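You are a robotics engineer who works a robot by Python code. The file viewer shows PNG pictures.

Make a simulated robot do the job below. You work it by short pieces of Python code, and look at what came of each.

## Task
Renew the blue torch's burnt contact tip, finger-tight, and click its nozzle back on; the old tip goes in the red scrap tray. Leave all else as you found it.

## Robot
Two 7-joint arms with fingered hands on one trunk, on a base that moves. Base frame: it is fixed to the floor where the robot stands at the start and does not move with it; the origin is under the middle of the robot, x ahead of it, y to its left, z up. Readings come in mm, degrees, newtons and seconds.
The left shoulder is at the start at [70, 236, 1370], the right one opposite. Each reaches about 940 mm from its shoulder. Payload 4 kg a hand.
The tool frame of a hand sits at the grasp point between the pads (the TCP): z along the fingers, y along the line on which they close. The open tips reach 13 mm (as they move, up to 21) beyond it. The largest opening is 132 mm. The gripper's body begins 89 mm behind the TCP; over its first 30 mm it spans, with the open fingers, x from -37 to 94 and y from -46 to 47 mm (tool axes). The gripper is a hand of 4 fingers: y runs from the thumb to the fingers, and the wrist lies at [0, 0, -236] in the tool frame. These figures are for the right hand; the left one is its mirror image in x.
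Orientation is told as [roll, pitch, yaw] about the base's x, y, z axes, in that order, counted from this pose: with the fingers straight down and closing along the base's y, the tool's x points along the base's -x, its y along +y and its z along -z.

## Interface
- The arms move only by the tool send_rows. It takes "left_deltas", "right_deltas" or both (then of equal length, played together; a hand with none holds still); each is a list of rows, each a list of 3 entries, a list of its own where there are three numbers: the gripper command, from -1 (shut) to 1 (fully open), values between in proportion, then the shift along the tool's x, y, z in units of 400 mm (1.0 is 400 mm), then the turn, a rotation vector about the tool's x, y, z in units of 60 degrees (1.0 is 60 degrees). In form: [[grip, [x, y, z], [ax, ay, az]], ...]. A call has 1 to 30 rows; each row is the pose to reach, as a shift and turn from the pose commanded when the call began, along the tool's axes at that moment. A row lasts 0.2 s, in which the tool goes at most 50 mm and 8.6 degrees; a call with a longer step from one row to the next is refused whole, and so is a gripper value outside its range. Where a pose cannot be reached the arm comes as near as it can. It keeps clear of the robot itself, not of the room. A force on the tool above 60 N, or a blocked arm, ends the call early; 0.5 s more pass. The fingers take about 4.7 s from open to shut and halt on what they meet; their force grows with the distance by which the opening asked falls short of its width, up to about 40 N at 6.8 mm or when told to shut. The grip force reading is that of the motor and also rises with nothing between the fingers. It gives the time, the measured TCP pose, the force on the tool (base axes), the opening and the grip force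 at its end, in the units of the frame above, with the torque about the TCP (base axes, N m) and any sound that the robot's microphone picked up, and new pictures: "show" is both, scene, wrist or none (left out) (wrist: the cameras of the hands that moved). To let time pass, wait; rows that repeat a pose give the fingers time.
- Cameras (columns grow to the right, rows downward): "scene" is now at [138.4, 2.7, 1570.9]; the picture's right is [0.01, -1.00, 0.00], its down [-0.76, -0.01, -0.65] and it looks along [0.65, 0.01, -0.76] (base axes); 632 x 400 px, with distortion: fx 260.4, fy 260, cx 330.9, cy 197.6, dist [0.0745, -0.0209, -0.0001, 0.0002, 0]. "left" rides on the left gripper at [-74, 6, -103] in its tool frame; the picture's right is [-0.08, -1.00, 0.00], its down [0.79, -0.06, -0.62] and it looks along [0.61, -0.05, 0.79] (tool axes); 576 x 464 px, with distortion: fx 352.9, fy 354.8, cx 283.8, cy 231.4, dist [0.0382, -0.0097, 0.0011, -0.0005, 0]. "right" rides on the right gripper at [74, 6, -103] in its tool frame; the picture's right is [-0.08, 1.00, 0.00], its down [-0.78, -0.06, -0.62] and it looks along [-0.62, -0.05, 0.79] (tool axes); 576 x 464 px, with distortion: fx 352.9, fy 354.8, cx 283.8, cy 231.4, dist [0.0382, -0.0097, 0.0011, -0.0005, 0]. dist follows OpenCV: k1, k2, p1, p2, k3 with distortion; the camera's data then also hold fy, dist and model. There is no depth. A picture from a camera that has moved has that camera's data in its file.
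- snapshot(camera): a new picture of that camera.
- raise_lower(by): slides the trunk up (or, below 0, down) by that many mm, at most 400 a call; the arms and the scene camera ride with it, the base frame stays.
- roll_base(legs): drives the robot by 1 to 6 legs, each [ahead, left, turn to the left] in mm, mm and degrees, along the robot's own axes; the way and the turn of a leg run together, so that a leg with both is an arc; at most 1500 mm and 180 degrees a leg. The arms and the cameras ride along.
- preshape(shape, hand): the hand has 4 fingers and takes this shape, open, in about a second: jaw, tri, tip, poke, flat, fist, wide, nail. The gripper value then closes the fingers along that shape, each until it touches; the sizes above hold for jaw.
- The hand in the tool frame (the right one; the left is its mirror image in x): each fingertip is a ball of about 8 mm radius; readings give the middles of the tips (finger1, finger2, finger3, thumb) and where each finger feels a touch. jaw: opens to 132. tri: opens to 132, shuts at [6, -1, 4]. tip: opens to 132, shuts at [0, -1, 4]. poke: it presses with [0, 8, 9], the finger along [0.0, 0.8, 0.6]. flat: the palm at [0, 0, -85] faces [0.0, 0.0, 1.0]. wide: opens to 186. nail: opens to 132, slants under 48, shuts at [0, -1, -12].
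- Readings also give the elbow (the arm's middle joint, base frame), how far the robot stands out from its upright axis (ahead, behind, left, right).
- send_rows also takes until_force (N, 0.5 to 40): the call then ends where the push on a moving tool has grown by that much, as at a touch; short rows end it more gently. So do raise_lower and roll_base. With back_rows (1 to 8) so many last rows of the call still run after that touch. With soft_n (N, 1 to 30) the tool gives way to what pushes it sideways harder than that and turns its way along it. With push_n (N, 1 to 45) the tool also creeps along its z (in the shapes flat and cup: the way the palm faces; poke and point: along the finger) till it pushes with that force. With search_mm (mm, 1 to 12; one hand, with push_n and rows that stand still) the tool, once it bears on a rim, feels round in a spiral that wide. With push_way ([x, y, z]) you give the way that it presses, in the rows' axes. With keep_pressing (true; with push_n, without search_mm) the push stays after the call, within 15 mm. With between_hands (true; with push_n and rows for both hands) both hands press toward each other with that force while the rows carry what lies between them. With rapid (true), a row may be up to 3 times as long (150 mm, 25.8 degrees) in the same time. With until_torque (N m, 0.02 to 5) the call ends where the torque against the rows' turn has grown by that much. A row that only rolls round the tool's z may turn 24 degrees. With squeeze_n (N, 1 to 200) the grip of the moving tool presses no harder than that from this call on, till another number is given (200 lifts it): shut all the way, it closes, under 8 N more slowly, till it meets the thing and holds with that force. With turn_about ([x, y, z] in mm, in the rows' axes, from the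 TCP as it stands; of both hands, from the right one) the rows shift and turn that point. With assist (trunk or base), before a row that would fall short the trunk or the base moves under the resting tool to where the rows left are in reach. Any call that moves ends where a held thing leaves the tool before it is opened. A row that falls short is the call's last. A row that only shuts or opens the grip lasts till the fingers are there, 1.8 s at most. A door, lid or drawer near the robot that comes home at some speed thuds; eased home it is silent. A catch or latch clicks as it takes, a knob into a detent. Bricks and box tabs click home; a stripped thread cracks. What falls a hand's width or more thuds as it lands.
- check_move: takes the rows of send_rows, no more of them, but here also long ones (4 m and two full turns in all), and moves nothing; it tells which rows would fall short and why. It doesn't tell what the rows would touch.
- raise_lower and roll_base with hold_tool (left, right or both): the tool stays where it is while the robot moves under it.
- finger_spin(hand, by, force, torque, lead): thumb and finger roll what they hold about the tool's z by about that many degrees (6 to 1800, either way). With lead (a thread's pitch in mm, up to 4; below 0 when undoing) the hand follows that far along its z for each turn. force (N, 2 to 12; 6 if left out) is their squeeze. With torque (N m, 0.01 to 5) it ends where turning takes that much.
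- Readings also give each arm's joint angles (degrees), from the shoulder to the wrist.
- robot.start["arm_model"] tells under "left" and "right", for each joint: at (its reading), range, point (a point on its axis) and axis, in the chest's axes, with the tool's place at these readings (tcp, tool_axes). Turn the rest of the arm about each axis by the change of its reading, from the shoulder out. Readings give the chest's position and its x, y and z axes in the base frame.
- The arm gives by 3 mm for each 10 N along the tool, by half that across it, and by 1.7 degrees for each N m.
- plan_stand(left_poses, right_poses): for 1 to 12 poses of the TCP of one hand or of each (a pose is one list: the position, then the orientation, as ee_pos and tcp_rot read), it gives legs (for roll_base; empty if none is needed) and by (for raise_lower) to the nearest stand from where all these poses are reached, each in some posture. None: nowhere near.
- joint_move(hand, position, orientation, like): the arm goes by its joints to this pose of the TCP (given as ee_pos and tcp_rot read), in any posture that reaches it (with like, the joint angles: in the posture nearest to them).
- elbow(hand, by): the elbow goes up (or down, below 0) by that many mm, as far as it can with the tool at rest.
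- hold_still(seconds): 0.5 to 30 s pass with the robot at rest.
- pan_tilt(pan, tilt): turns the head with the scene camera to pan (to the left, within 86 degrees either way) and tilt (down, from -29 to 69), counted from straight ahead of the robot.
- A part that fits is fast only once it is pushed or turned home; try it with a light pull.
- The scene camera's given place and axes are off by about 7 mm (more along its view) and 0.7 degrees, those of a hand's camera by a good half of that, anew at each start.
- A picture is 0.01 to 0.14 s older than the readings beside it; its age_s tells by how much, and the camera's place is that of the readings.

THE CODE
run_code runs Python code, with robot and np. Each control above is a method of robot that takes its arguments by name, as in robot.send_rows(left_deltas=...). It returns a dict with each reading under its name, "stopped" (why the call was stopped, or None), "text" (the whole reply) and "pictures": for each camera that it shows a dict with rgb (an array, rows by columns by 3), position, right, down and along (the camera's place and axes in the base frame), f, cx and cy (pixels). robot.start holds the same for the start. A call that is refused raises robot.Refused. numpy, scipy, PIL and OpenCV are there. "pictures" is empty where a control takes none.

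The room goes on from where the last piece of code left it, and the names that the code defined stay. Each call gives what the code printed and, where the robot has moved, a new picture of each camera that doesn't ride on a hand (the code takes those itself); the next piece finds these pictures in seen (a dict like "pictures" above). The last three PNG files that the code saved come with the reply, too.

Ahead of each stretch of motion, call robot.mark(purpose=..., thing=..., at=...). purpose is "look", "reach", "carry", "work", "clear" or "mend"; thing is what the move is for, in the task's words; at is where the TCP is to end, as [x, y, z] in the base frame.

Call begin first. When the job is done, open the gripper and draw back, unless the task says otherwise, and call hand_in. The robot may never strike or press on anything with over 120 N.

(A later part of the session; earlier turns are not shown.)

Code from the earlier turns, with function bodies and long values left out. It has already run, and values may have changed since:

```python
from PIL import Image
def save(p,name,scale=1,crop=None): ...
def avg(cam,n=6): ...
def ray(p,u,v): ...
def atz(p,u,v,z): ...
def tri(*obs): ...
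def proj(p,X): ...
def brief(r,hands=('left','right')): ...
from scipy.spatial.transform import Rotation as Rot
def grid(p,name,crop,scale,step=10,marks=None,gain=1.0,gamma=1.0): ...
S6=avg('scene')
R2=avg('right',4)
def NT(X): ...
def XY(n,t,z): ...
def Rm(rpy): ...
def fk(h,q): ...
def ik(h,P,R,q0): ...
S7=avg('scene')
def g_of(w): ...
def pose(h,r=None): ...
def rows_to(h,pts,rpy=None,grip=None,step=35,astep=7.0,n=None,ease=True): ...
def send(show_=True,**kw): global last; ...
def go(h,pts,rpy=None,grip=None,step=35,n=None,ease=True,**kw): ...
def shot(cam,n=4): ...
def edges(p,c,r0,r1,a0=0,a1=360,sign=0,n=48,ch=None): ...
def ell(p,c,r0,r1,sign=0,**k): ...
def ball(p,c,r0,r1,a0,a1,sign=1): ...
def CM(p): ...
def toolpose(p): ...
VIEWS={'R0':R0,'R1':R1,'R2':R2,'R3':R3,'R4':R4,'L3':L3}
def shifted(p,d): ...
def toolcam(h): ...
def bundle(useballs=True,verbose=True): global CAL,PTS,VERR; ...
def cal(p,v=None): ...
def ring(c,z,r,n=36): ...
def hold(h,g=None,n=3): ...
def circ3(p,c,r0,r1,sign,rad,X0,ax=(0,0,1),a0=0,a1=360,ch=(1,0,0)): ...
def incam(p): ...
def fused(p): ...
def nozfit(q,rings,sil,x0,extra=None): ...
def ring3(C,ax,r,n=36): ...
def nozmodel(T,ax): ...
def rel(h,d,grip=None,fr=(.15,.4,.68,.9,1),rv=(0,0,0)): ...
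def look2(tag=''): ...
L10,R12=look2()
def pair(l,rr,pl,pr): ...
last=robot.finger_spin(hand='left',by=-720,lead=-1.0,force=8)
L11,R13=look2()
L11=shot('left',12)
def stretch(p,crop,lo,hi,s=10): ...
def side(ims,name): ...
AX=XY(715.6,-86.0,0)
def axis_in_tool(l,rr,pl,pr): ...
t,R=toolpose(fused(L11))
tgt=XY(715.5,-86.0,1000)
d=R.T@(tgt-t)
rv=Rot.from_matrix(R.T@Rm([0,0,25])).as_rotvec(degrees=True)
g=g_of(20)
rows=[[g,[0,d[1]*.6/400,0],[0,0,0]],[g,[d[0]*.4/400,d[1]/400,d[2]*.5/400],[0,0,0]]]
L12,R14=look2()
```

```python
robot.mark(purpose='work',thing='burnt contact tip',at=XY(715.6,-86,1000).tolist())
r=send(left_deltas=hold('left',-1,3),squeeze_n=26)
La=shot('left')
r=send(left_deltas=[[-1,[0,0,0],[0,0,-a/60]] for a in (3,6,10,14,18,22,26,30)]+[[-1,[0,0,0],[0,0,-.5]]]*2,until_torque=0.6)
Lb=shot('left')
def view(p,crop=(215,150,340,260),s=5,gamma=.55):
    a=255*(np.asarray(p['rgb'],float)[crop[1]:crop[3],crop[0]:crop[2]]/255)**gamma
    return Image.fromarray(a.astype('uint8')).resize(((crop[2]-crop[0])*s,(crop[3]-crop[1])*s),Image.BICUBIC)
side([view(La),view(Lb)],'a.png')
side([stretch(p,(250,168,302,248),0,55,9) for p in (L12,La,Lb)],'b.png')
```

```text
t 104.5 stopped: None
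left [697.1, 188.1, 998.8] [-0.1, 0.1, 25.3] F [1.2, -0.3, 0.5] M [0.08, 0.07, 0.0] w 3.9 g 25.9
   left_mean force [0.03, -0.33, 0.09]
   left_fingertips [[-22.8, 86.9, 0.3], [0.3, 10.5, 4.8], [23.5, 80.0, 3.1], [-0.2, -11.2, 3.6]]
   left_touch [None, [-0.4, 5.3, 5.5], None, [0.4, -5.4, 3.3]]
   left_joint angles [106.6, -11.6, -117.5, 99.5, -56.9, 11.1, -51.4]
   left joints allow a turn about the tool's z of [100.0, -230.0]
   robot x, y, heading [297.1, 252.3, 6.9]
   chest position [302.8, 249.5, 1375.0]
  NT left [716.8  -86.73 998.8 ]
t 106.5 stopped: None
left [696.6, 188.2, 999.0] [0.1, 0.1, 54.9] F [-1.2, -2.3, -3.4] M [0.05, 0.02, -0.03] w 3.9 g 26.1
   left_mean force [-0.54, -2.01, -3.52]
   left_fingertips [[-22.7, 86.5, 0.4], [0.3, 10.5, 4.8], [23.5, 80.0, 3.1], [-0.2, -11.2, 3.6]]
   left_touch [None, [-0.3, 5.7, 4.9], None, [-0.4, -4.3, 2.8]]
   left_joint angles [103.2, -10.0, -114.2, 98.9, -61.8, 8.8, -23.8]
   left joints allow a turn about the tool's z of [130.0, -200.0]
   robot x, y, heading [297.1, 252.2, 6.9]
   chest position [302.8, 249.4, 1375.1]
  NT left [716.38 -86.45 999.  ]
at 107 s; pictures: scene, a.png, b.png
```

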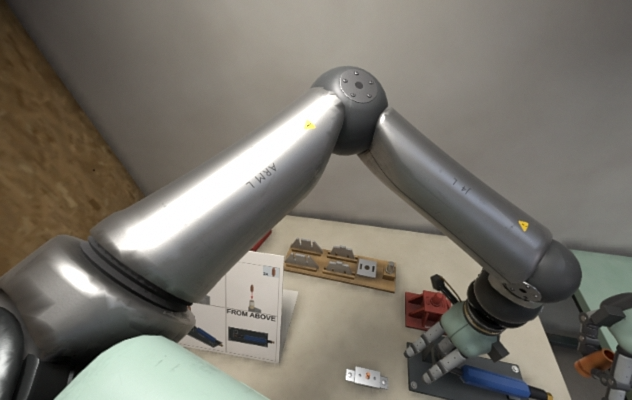

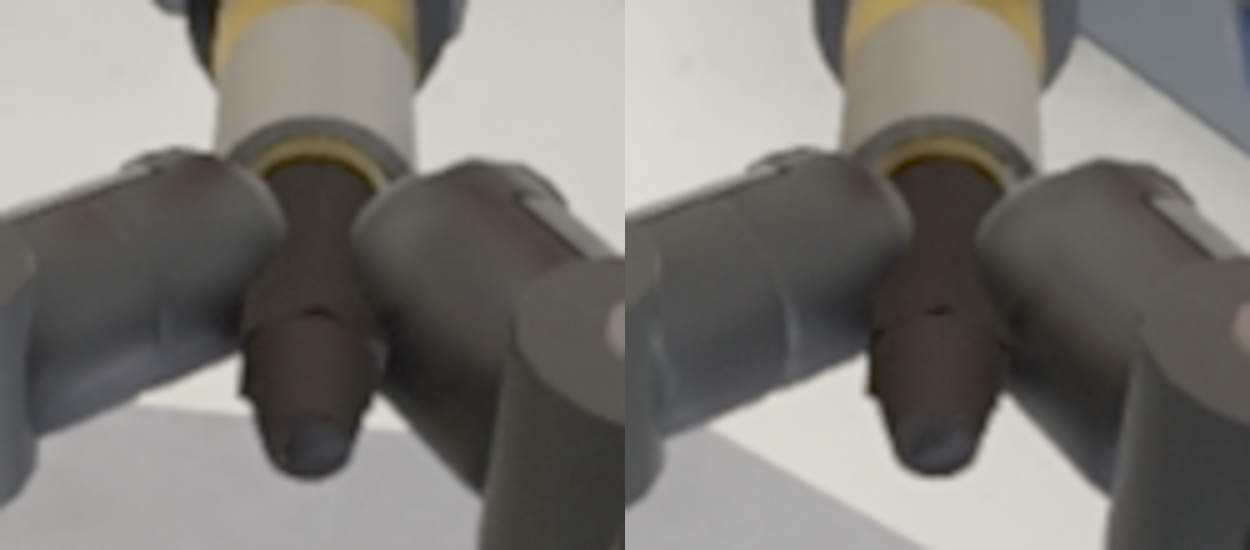

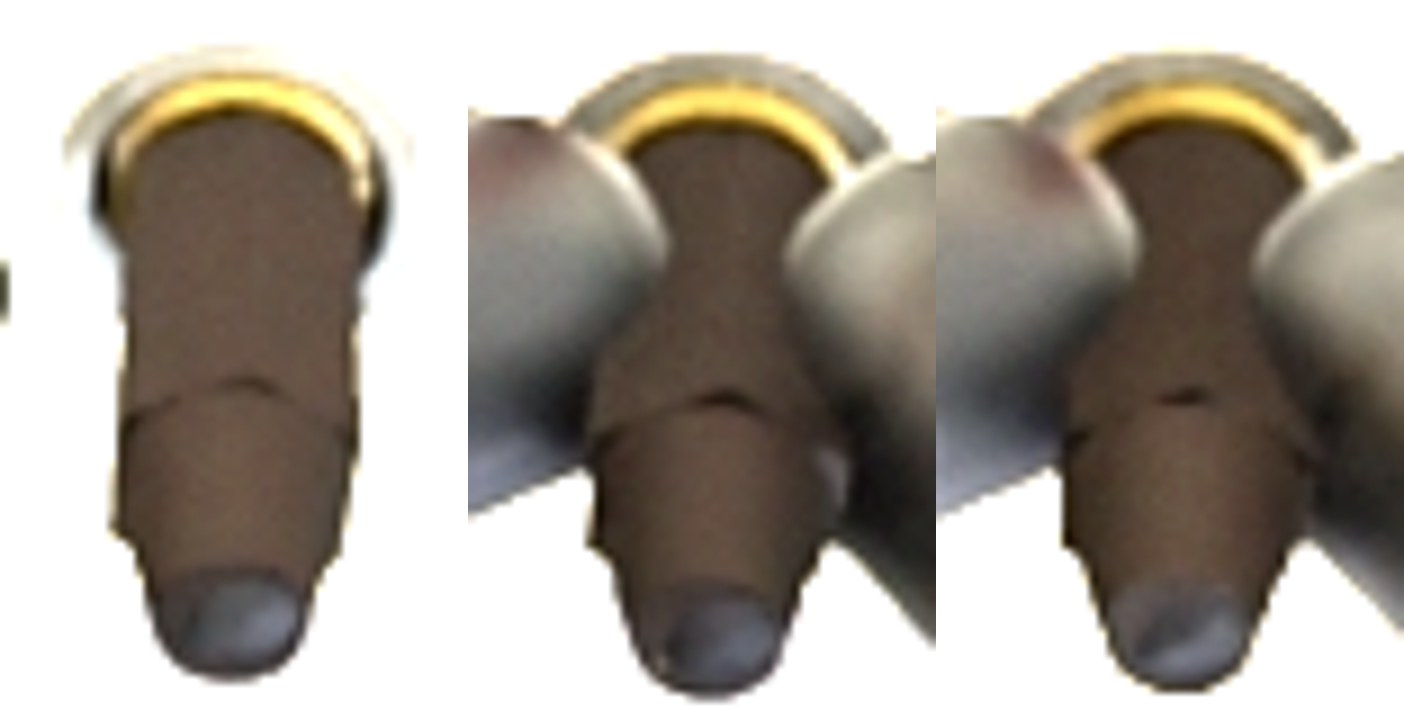

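```python
def roll_rows(total,g,step=20,dz=0.0):
    n=int(np.ceil(abs(total)/step))+1; w=np.ones(n); w[0]=w[-1]=.5; f=np.cumsum(w)/w.sum()
    return [[g,[0,0,dz*k/400],[0,0,total*k/60]] for k in f]
rows=roll_rows(-186,-1); rows+=[rows[-1]]*2
print(robot.check_move(left_deltas=rows)['text'])
r=send(left_deltas=rows,squeeze_n=16)
Lc=shot('left'); Rc_=shot('right')
side([view(Lb),view(Lc)],'a.png'); save(Rc_,'b.png',1.5)
```

```text
every row is in reach
left fingertips at the last pose, as now bent (base frame): [[761.0, 126.0, 999.0], [704.0, 183.0, 994.0], [777.0, 169.0, 996.0], [686.0, 193.0, 996.0]]
t 109.3 stopped: None
left [694.5, 186.2, 999.8] [0.1, -0.2, -118.9] F [-1.3, -2.1, 0.7] M [0.01, -0.04, -0.02] w 2.5 g 16.3
   left_mean force [-0.83, -1.98, 0.04]
   left_fingertips [[-22.7, 86.5, 0.4], [0.2, 10.2, 6.1], [22.4, 77.9, 2.6], [0.0, -12.4, 2.8]]
   left_touch [None, [0.3, 4.9, 5.8], None, [0.4, -5.3, 2.5]]
   left_joint angles [95.3, -7.5, -106.6, 97.2, -71.9, 2.9, 158.4]
   left joints allow a turn about the tool's z of [200.0, -10.0]
   robot x, y, heading [297.1, 252.2, 6.9]
   chest position [302.8, 249.2, 1376.7]
  NT left [713.68 -87.52 999.8 ]
at 109 s; pictures: scene, a.png, b.png
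```

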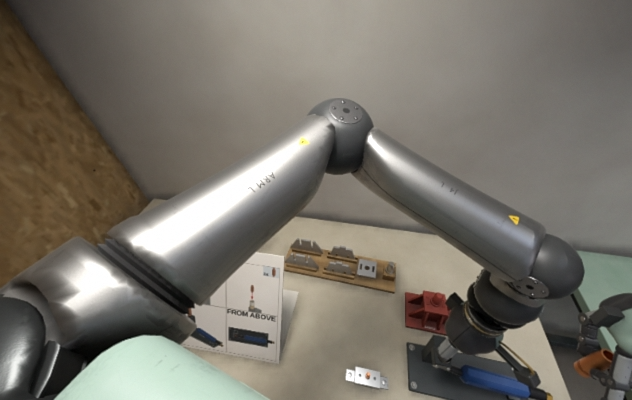

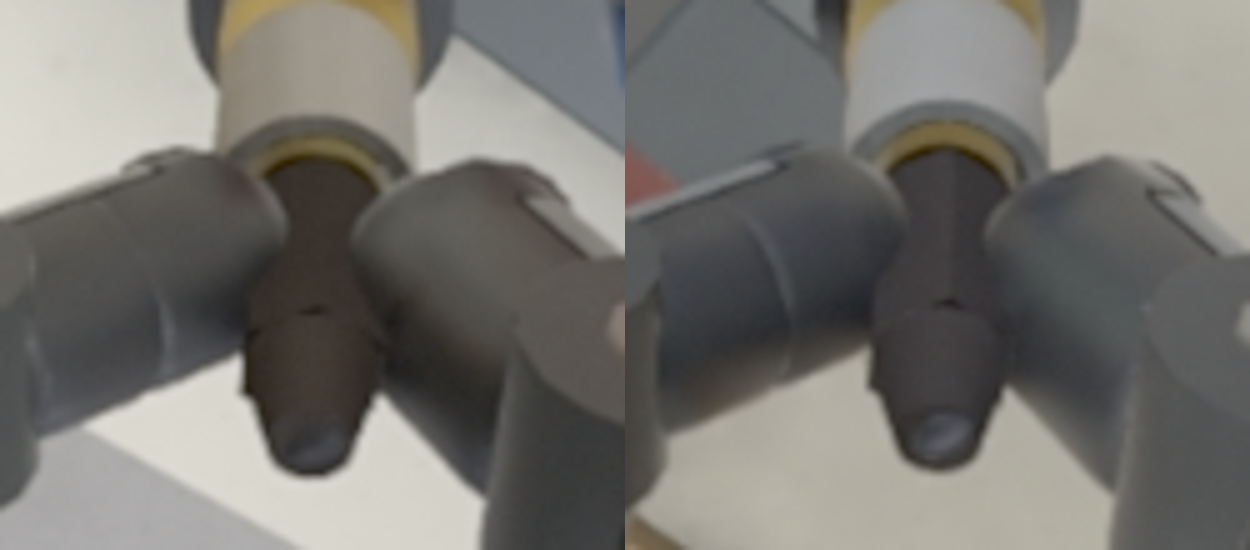

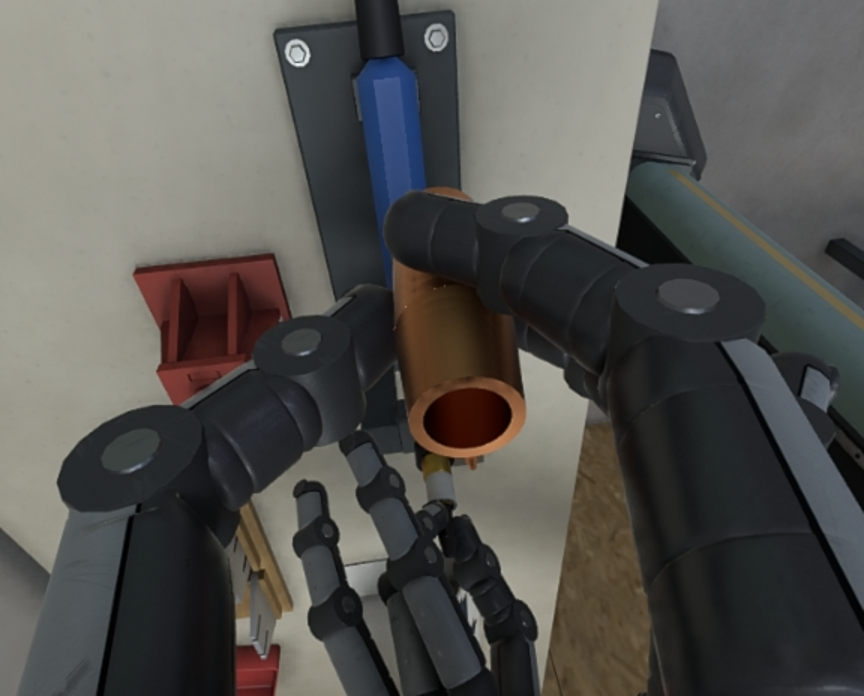

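```python
turned=216; LOG=[]
def undo_stroke(back_dz,up=2.7):
    global turned
    g=g_of(17)
    send(False,left_deltas=hold('left',g,1)+roll_rows(240,g,step=23,dz=back_dz))
    a=shot('left',2); za=last['left_ee_pos'][2]
    send(False,left_deltas=hold('left',-1,1),squeeze_n=14)
    if last['left_grasp_force']<10: send(False,left_deltas=hold('left',-1,2))
    rows=roll_rows(-240,-1,dz=-up); rows+=[rows[-1]]*2
    r=send(False,left_deltas=rows); turned+=240
    b=shot('left',2); LOG.append((turned,a,b,r))
    print(turned,r['time'],r['stopped'],'z0',za,NT(r['left_ee_pos']),r['left_tcp_rot'],'F',r['left_mean force'],'M',r['left_moment'],'w',r['left_gripper_width'],r['left_grasp_force'],r.get('heard'))
    return a,b
a,b=undo_stroke(0)
side([view(a),view(b)],'a.png')
```

```text
456 118.0 None z0 1000.2 [ 715.8   -87.08 1000.6 ] [0.0, -0.3, -118.9] F [1.81, -1.4, -4.16] M [0.0, -0.07, -0.01] w 6.5 14.2 None
at 118 s; pictures: scene, a.png
```

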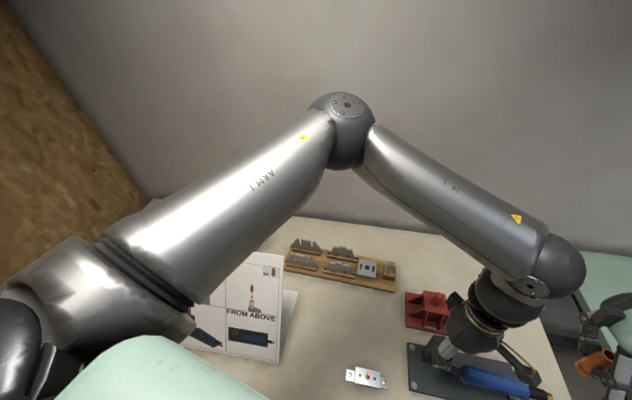

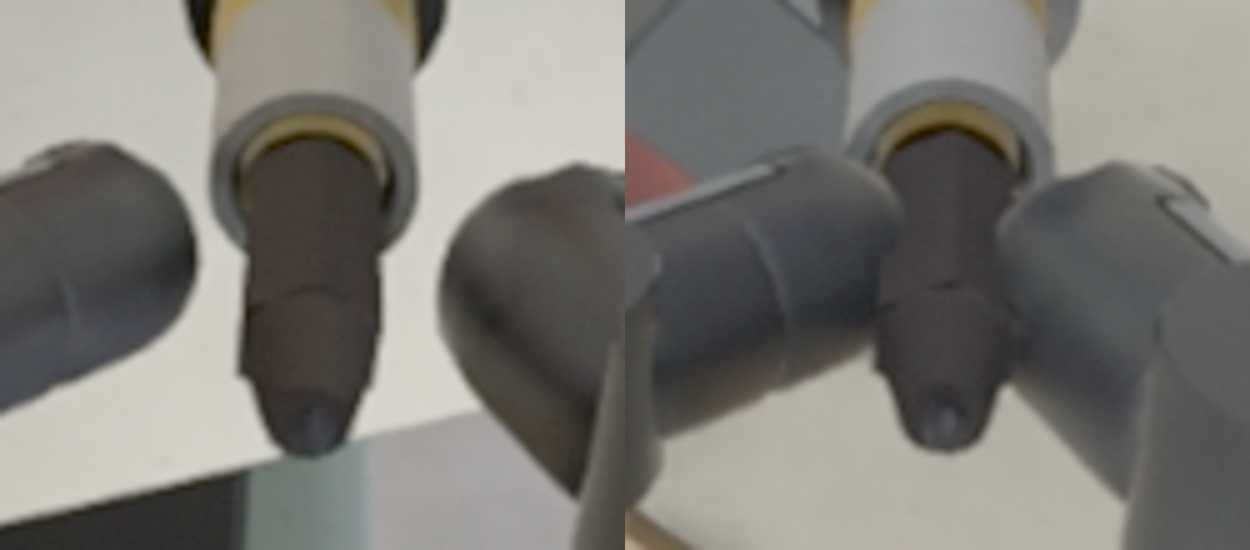

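```python
ims=[]
for i in range(2):
    a,b=undo_stroke(2.2,3.2); ims+=[view(a,s=3),view(b,s=3)]
    if last['stopped'] or last['left_mean force'][2]>-1.5: break
side(ims,'a.png')
```

```text
696 127.8 None z0 999.1 [ 714.82  -86.04 1001.4 ] [0.0, 0.0, -119.0] F [-0.38, -0.73, -5.62] M [-0.01, -0.06, -0.03] w 3.5 14.1 None
936 136.8 None z0 1001.2 [ 715.47  -84.69 1002.1 ] [0.2, 0.0, -118.8] F [-3.2, 2.98, -1.3] M [0.01, 0.01, 0.02] w 4.9 14.4 None
at 137 s; pictures: scene, a.png
```

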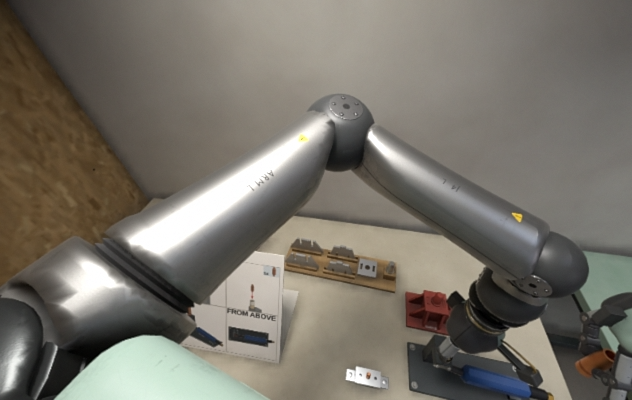

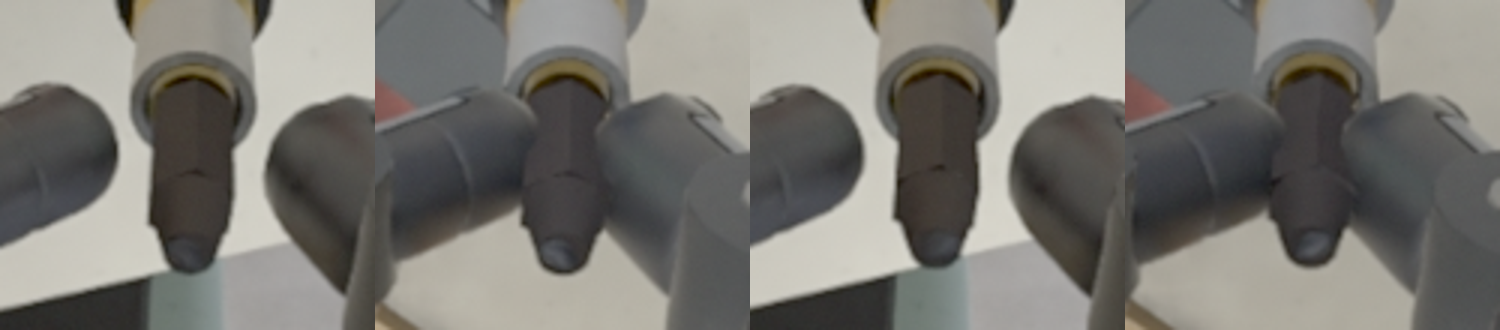

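```python
rows=rel('left',(0,0,-3),fr=(.5,1,1,1)); r=send(left_deltas=rows)
c=shot('left',2); side([view(b),view(c)],'a.png')
```

```text
t 137.7 stopped: None
left [695.4, 188.5, 1002.9] [0.1, -0.1, -118.8] F [-2.6, 2.5, -8.2] M [-0.01, -0.01, -0.03] w 4.6 g 14.0
   left_mean force [-2.6, 1.96, -8.04]
   left_fingertips [[-23.2, 84.1, 1.8], [-0.3, 10.0, 4.6], [22.5, 82.4, 1.7], [0.3, -12.0, 3.5]]
   left_touch [None, [-0.1, 5.3, 5.2], None, [0.1, -5.2, 4.0]]
   left_joint angles [96.4, -7.4, -106.3, 97.8, -72.1, 3.7, 159.0]
   left joints allow a turn about the tool's z of [210.0, -10.0]
   robot x, y, heading [297.1, 252.2, 6.9]
   chest position [302.7, 249.6, 1373.1]
  NT left [ 715.38  -85.73 1002.9 ]
at 138 s; pictures: scene, a.png
```

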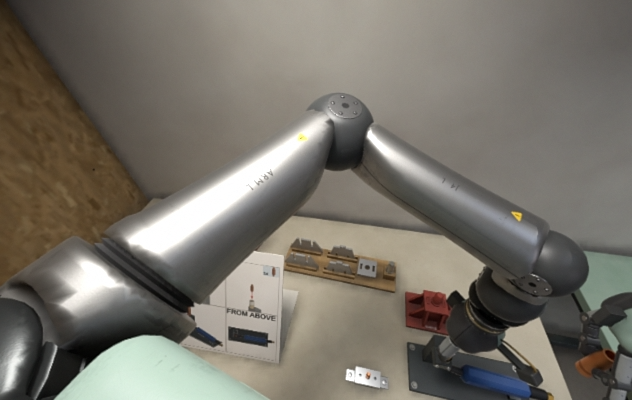

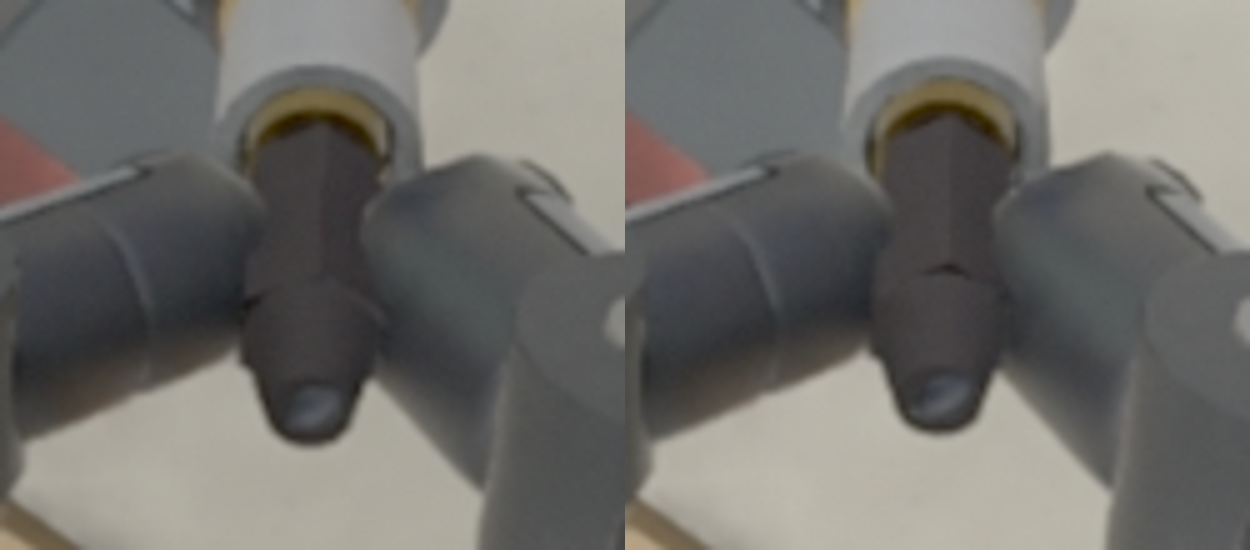

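```python
ims=[]
for i in range(3):
    a,b=undo_stroke(6.5 if i==0 else 3.3,4.0); ims+=[view(a,(235,150,320,260),s=3),view(b,(235,150,320,260),s=3)]
    if last['stopped'] or last['left_mean force'][2]>-2.0: break
side(ims,'a.png')
```

```text
1176 147.2 None z0 1001.8 [ 715.28  -86.77 1000.6 ] [-0.1, -0.3, -118.8] F [-1.24, -2.32, -4.09] M [0.01, -0.01, 0.02] w 6.2 14.0 None
1416 156.1 None z0 1000.7 [ 715.39  -85.95 1002.2 ] [0.1, 0.0, -119.0] F [-1.62, 1.88, -5.69] M [-0.03, -0.01, 0.02] w 2.3 14.0 None
1656 165.1 None z0 1001.9 [ 716.41  -86.36 1006.3 ] [0.0, -0.1, -118.9] F [0.2, 0.2, 0.03] M [-0.04, -0.01, 0.0] w 5.9 14.6 None
at 165 s; pictures: scene, a.png
```

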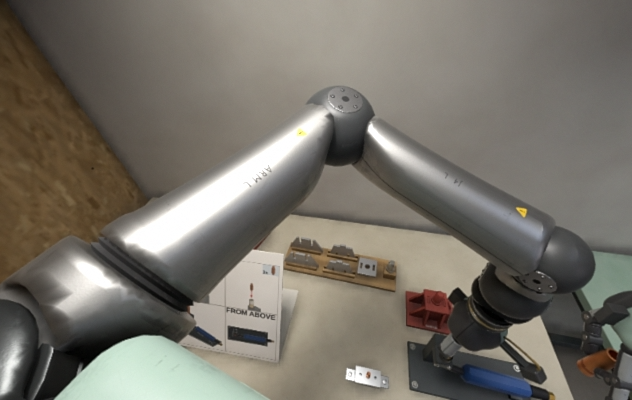

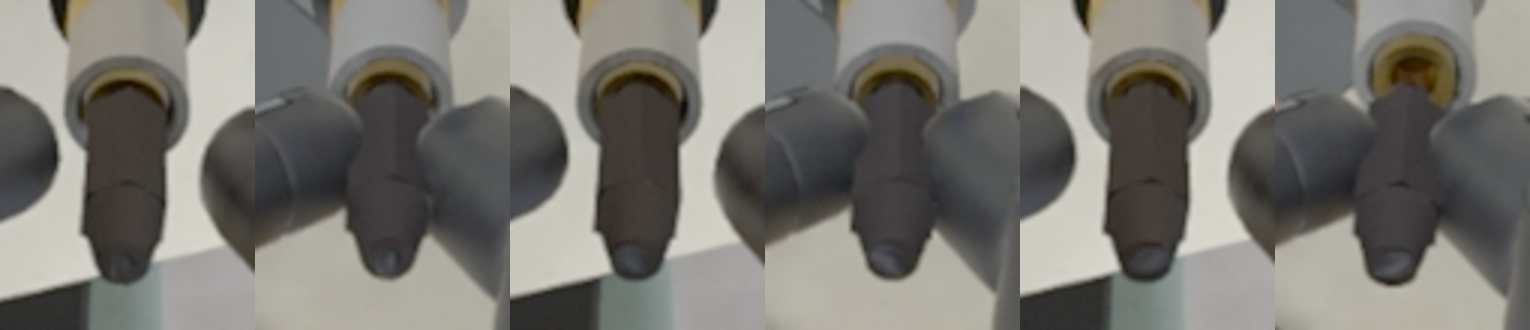

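```python
print([NT(atz(S7,u,v,825)) for u,v in [(241,213),(271.5,226.5),(254,250),(221,233)]])
print([NT(tri((S7,*a_),(S6,*b_))[0]) for a_,b_ in[((241,213),(295,166.3)),((271.5,226.5),(317.5,180))]])
print([NT(tri((S7,*a_),(cal(VIEWS['R4'],'R4'),*b_))[0]) for a_,b_ in[((221,233),(172,435)),((254,250),(174,403))]])
robot.mark(purpose='carry',thing='old tip',at=XY(1035,530,845).tolist())
r=send(left_deltas=rel('left',(0,0,-28),fr=(.15,.45,.8,1)))
L13=shot('left'); R15=shot('right')
grid(L13,'a.png',(200,90,370,270),6,gamma=.6); grid(R15,'b.png',(255,300,340,420),9,gamma=.6)
```

```text
[array([1103.85,  576.26,  825.  ]), array([1060.48,  440.5 ,  825.  ]), array([954.57, 464.67, 825.  ]), array([1002.95,  606.03,  825.  ])]
[array([1094.58,  571.48,  836.1 ]), array([1045.45,  433.32,  844.8 ])]
[array([999.93, 598.28, 838.4 ]), array([952.39, 456.58, 844.5 ])]
t 166.3 stopped: None
left [694.1, 187.7, 1033.6] [0.1, -0.1, -119.0] F [-0.1, 0.3, -0.3] M [-0.01, 0.01, 0.0] w 5.9 g 13.9
   left_fingertips [[-22.2, 79.1, 3.7], [0.0, 10.0, 4.0], [23.6, 82.6, 2.3], [0.1, -10.9, 3.7]]
   left_touch [None, [0.2, 5.1, 4.8], None, [0.0, -4.1, 2.9]]
   left_joint angles [101.2, -7.0, -104.1, 99.7, -72.9, 8.2, 160.5]
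   left joints allow a turn about the tool's z of [220.0, -10.0]
   robot x, y, heading [297.1, 252.3, 6.9]
   chest position [301.8, 249.0, 1367.2]
  NT left [ 713.87  -85.98 1033.6 ]
at 166 s; pictures: scene, a.png, b.png
```

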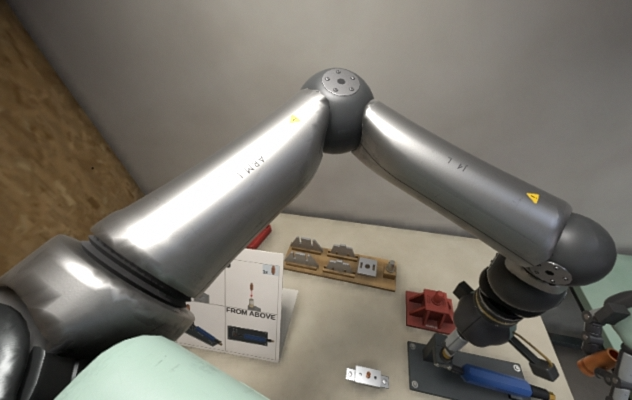

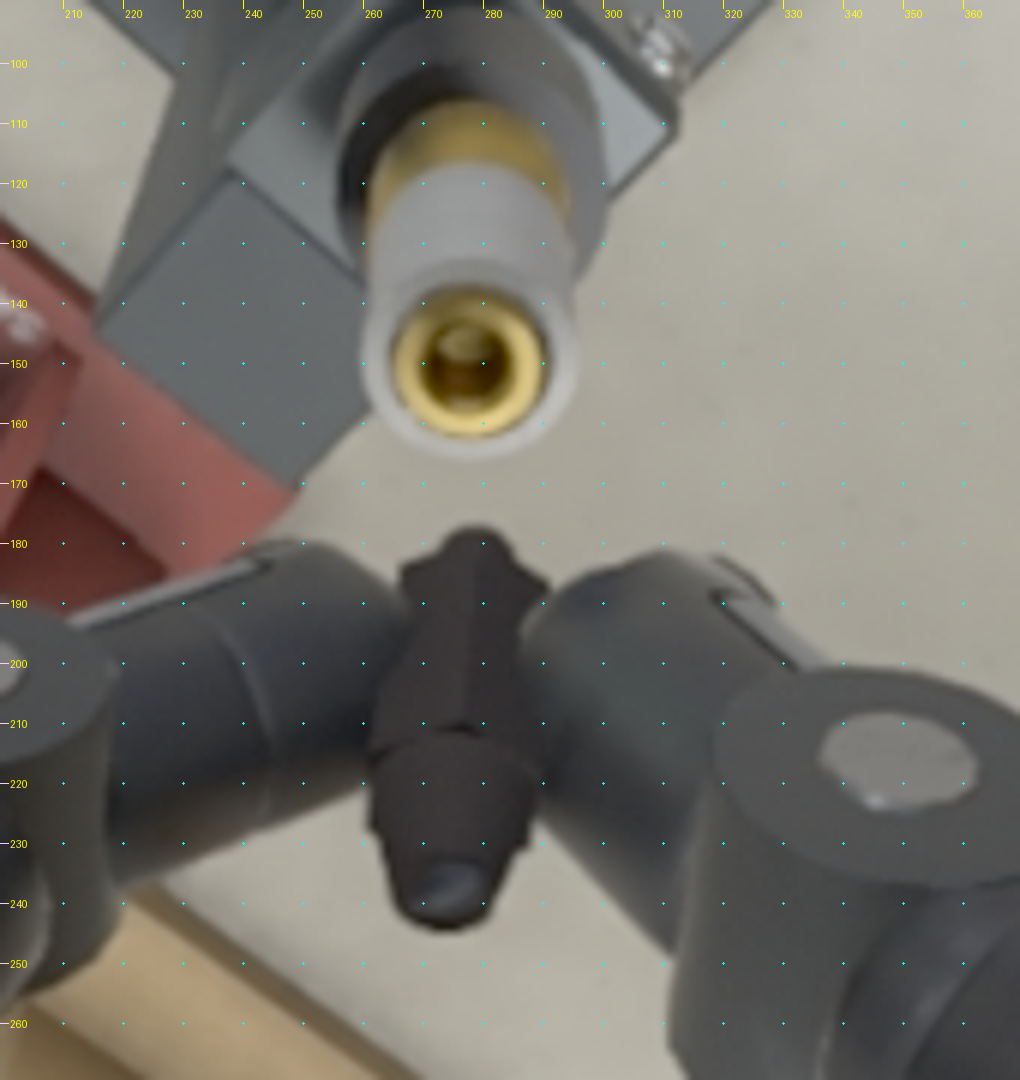

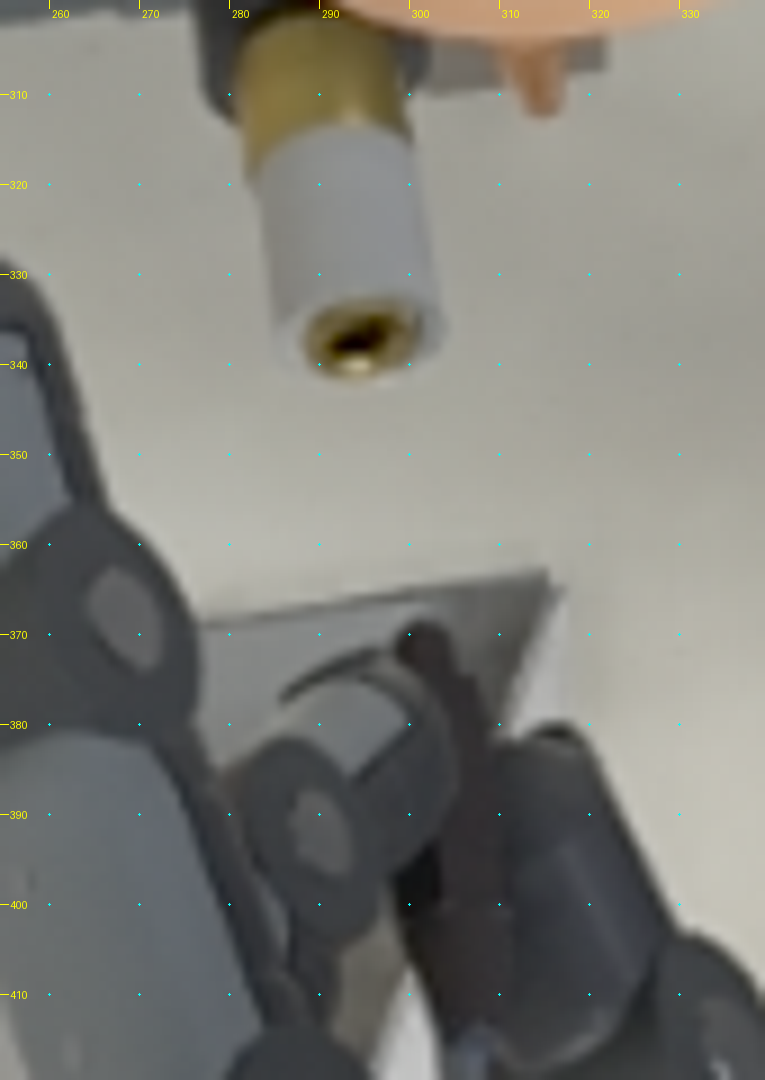

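```python
rows=rows_to('left',[XY(860,20,1065),XY(1020,220,1050),XY(1025,480,1010),XY(1023,515,920)],[0,0,93],step=36)
print(len(rows),robot.check_move(left_deltas=rows)['text'])
chk=robot.check_move(left_deltas=rows)['text']
if chk.startswith('every row'):
    r=send(left_deltas=rows)
    L14=shot('left'); save(L14,'a.png',2)
    R16=shot('right',8); grid(R16,'b.png',(265,300,325,355),14,gamma=.7)
```

```text
24 every row is in reach
left fingertips at the last pose, as now bent (base frame): [[678.0, 880.0, 915.0], [748.0, 860.0, 914.0], [677.0, 834.0, 917.0], [769.0, 862.0, 917.0]]
t 172.3 stopped: None
left [757.8, 862.8, 919.9] [-0.2, 0.0, 93.0] F [0.4, -0.2, 0.3] M [0.01, -0.01, 0.0] w 5.9 g 14.3
   left_fingertips [[-22.2, 79.1, 3.7], [0.0, 10.0, 4.0], [23.6, 82.6, 2.3], [0.1, -10.9, 3.7]]
   left_touch [None, [0.4, 5.1, 4.7], None, [0.2, -3.4, 2.9]]
   left_joint angles [92.4, 58.8, -124.2, 66.7, -60.2, 13.4, -82.9]
   left joints allow a turn about the tool's z of [90.0, -270.0]
   robot x, y, heading [297.1, 252.3, 6.9]
   chest position [302.4, 252.4, 1370.4]
  NT left [1025.83  516.1   919.9 ]
at 172 s; pictures: scene, a.png, b.png
```

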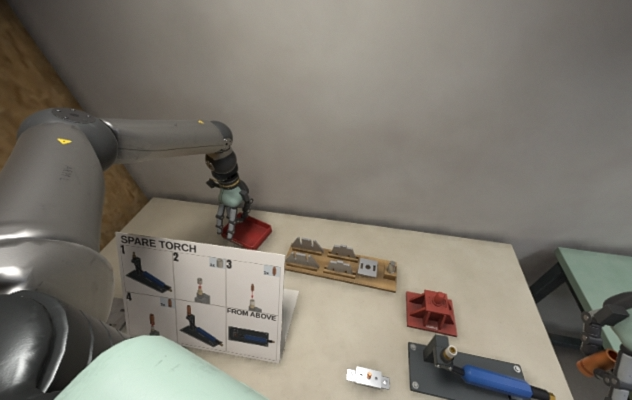

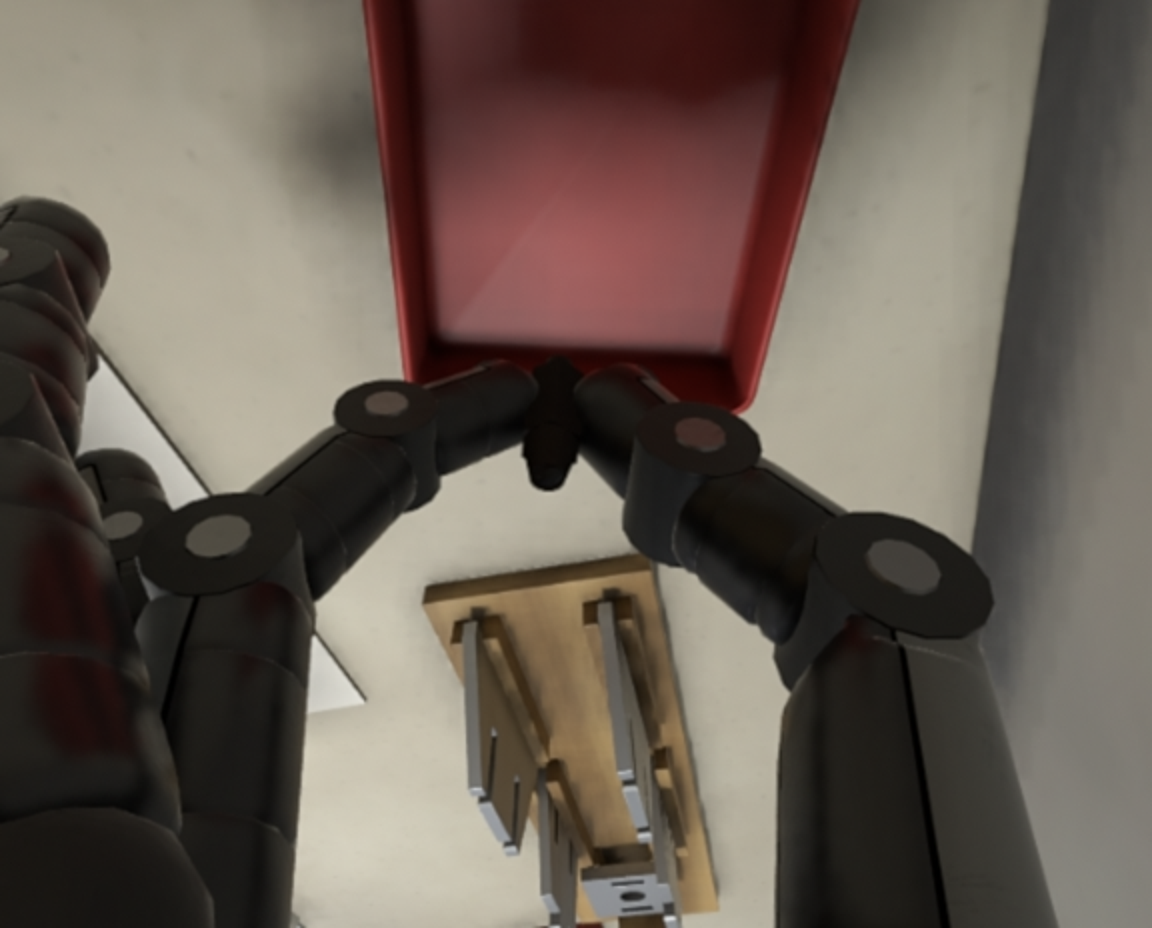

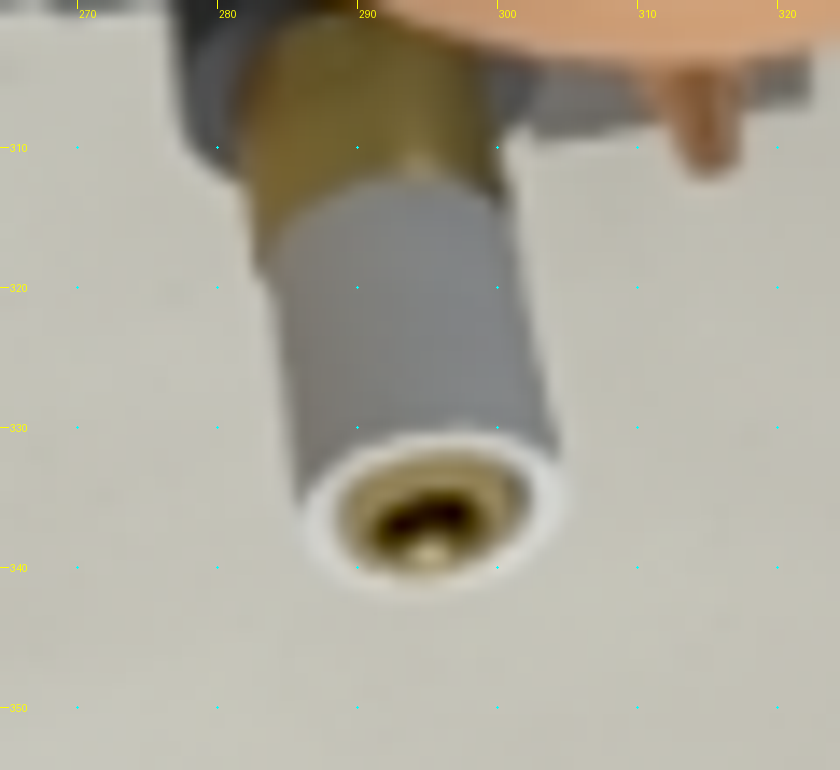

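```python
q=cal(fused(L14)); t,R=toolpose(fused(L14))
print('rim corner',NT(tri((q,375,207),(S7,271.5,226.5))[0]))
for z in (830,838):
    print(z,[R.T@(atz(q,u,v,z)-t) for u,v in[(181,0),(202,188),(430,0),(377,200)]])
print('floor',[R.T@(atz(q,u,v,805)-t) for u,v in[(208,0),(219,171),(365,178),(398,0)]])
print('table edge',NT(atz(q,524,0,803)),NT(atz(q,486,265,803)))
# thread end and top of the held tip in the tool frame
print(axis_in_tool(L13,R15,(278.4,182.5),(301.5,370.8)),atz(incam(L13),273.5,238,-13))
```

```text
rim corner [1069.17  440.78  821.4 ]
830 [array([-49.15,  47.53,  89.72]), array([48.22, 44.66, 89.81]), array([-58.  , -64.03,  90.1 ]), array([ 48.74, -66.85,  90.2 ])]
838 [array([-50.08,  45.71,  81.72]), array([43.19, 42.97, 81.81]), array([-58.57, -61.16,  82.09]), array([ 43.69, -63.86,  82.19])]
floor [array([-47.43,  39.62, 114.74]), array([ 49.48,  37.6 , 114.83]), array([ 47.25, -63.4 , 115.19]), array([-55.09, -56.75, 115.08])]
table edge [1161.69  532.64  803.  ] [1161.28  339.51  803.  ]
(array([ 0.96,  0.07, 21.28]), [0.7, 0.7]) [  0.54   1.22 -13.  ]
at 172 s; pictures: none, as the robot has not moved
```

```python
robot.mark(purpose='carry',thing='old tip',at=(t+R@np.array([-3,-6,90])).tolist())
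r=send(False,left_deltas=rel('left',(-3,-6,70)))
r=send(left_deltas=rel('left',(0,0,21),fr=(.22,.44,.66,.85,1)),until_force=2.5)
La=shot('left',2)
robot.mark(purpose='clear',thing='old tip',at=XY(1030,515,920).tolist())
r=send(left_deltas=hold('left',g_of(24),1))
Lb=shot('left',2)
side([view(La,(60,0,520,380),s=1,gamma=.7),view(Lb,(60,0,520,380),s=1,gamma=.7)],'a.png')
```

```text
t 175.2 stopped: None
left [765.3, 863.8, 828.1] [-0.2, 0.0, 93.0] F [-0.6, 0.4, -0.8] M [0.02, -0.04, -0.01] w 5.9 g 14.1
   left_fingertips [[-22.2, 79.1, 3.7], [0.0, 10.0, 4.0], [23.6, 82.6, 2.3], [0.1, -10.9, 3.7]]
   left_touch [None, [0.3, 4.8, 5.7], None, [-0.8, -3.9, 2.5]]
   left_joint angles [78.1, 50.3, -123.4, 52.6, -49.6, 17.7, -82.8]
   left joints allow a turn about the tool's z of [100.0, -290.0]
   robot x, y, heading [297.1, 252.3, 6.9]
   chest position [302.6, 252.3, 1370.4]
  NT left [1033.16  514.21  828.1 ]
t 176.9 stopped: None
left [765.0, 863.8, 828.1] [-0.1, 0.0, 93.0] F [0.1, 0.0, -0.5] M [-0.01, 0.03, -0.01] w 23.3 g 0.0
   left_mean force [0.16, -0.06, 0.04]
   left_fingertips [[-23.5, 100.2, -10.6], [0.0, 20.3, 4.8], [23.0, 102.9, -11.7], [-0.7, -20.5, 3.9]]
   left_joint angles [78.2, 50.4, -123.4, 52.7, -49.6, 17.6, -82.8]
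   left joints allow a turn about the tool's z of [100.0, -290.0]
   robot x, y, heading [297.1, 252.3, 6.9]
   chest position [302.6, 252.4, 1370.4]
  NT left [1032.88  514.33  828.1 ]
at 177 s; pictures: scene, a.png
```

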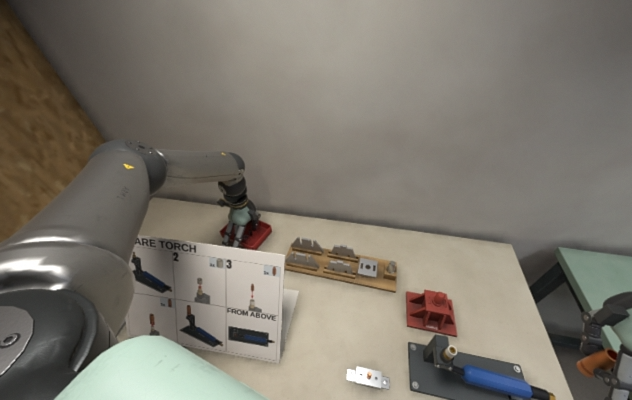

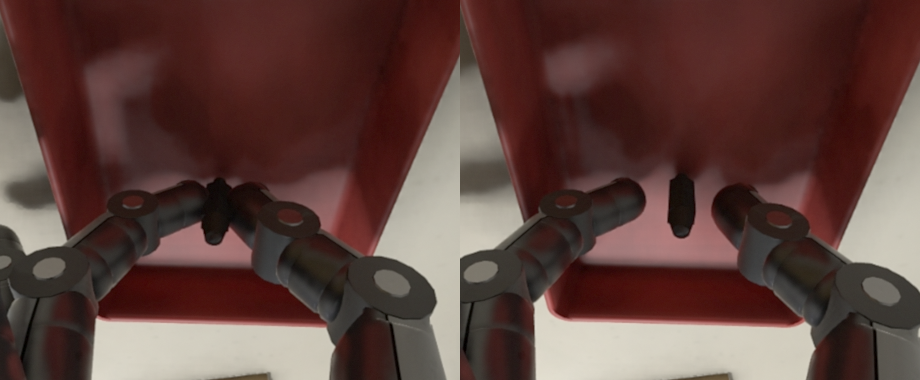

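```python
q=cal(R2,'R2'); c=(PTS['H1']+PTS['H2'])/2; print(NT(c))
for uv in [(442.3,32.7),(436.8,36.3),(436.4,42)]:
    d=atz(q,*uv,c[2])-c; print(np.degrees(np.arctan2(d[1],d[0]))%360,np.linalg.norm(d))
robot.mark(purpose='reach',thing='new contact tip',at=XY(676,64,836).tolist())
rows=rows_to('left',[XY(1030,512,960),XY(1030,440,1010),XY(1010,190,1010),XY(720,70,975),XY(676,64,885)],[0,0,82],step=40)
chk=robot.check_move(left_deltas=rows)['text']; print(len(rows),chk)
p0,R_=pose('left'); print(np.array([NT(p0+R_@np.array(x[1])*400) for x in rows]).round())
```

```text
[675.8   63.85 819.29]
202.07242285087682 5.401554800820112
266.6930347896273 5.780323252578817
325.6234902952496 5.5385129112747125
23 every row is in reach
left fingertips at the last pose, as now bent (base frame): [[506.0, 350.0, 896.0], [582.0, 316.0, 881.0], [496.0, 305.0, 898.0], [622.0, 310.0, 882.0]]
[[1033.  514.  842.]
 [1032.  514.  871.]
 [1031.  512.  911.]
 [1030.  504.  949.]
 [1030.  481.  981.]
 [1029.  446.  998.]
 [1027.  408. 1005.]
 [1024.  369. 1009.]
 [1021.  329. 1010.]
 [1017.  290. 1010.]
 [1005.  253. 1009.]
 [ 986.  218. 1007.]
 [ 960.  189. 1004.]
 [ 930.  164. 1000.]
 [ 896.  144.  996.]
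 [ 861.  128.  992.]
 [ 824.  113.  987.]
 [ 789.   99.  980.]
 [ 753.   85.  969.]
 [ 720.   73.  953.]
 [ 695.   67.  924.]
 [ 682.   65.  897.]
 [ 676.   64.  885.]]
at 177 s; pictures: scene
```

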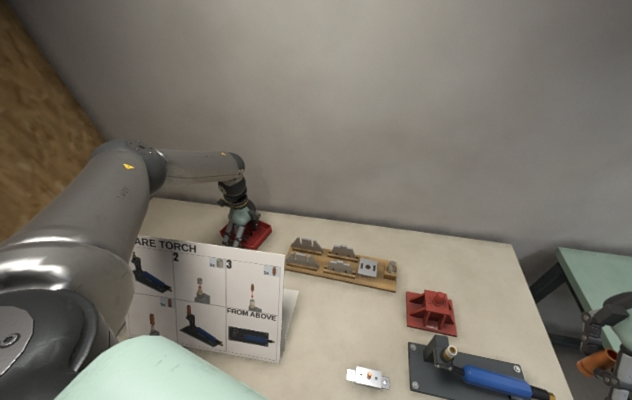

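```python
rows=rows_to('left',[XY(1030,512,960),XY(1030,440,1010),XY(1015,165,1010),XY(720,62,975),XY(676,64,885)],[0,0,85],step=40)
assert robot.check_move(left_deltas=rows)['text'].startswith('every row')
r=send(left_deltas=rows)
L15=shot('left'); save(L15,'a.png',1.5); R17=shot('right')
grid(L15,'b.png',(220,70,350,200),8,gamma=.8,marks=proj(cal(fused(L15)),[PTS[k] for k in('T','H1','H2')]))
grid(R17,'c.png',(270,290,370,380),9,gamma=.8)
```

```text
t 183.0 stopped: None
left [600.8, 314.5, 885.2] [-0.2, 0.0, 84.9] F [-0.5, 0.8, 0.5] M [-0.02, -0.02, -0.04] w 23.3 g 0.0
   left_fingertips [[-23.5, 100.2, -10.6], [0.0, 20.3, 4.8], [23.0, 102.9, -11.7], [-0.7, -20.5, 3.9]]
   left_joint angles [82.3, 9.4, -117.3, 118.6, -67.9, -20.5, 5.0]
   left joints allow a turn about the tool's z of [190.0, -170.0]
   robot x, y, heading [297.1, 252.3, 6.9]
   chest position [302.5, 250.7, 1368.4]
  NT left [674.87  66.54 885.2 ]
at 183 s; pictures: scene, a.png, b.png, c.png
```

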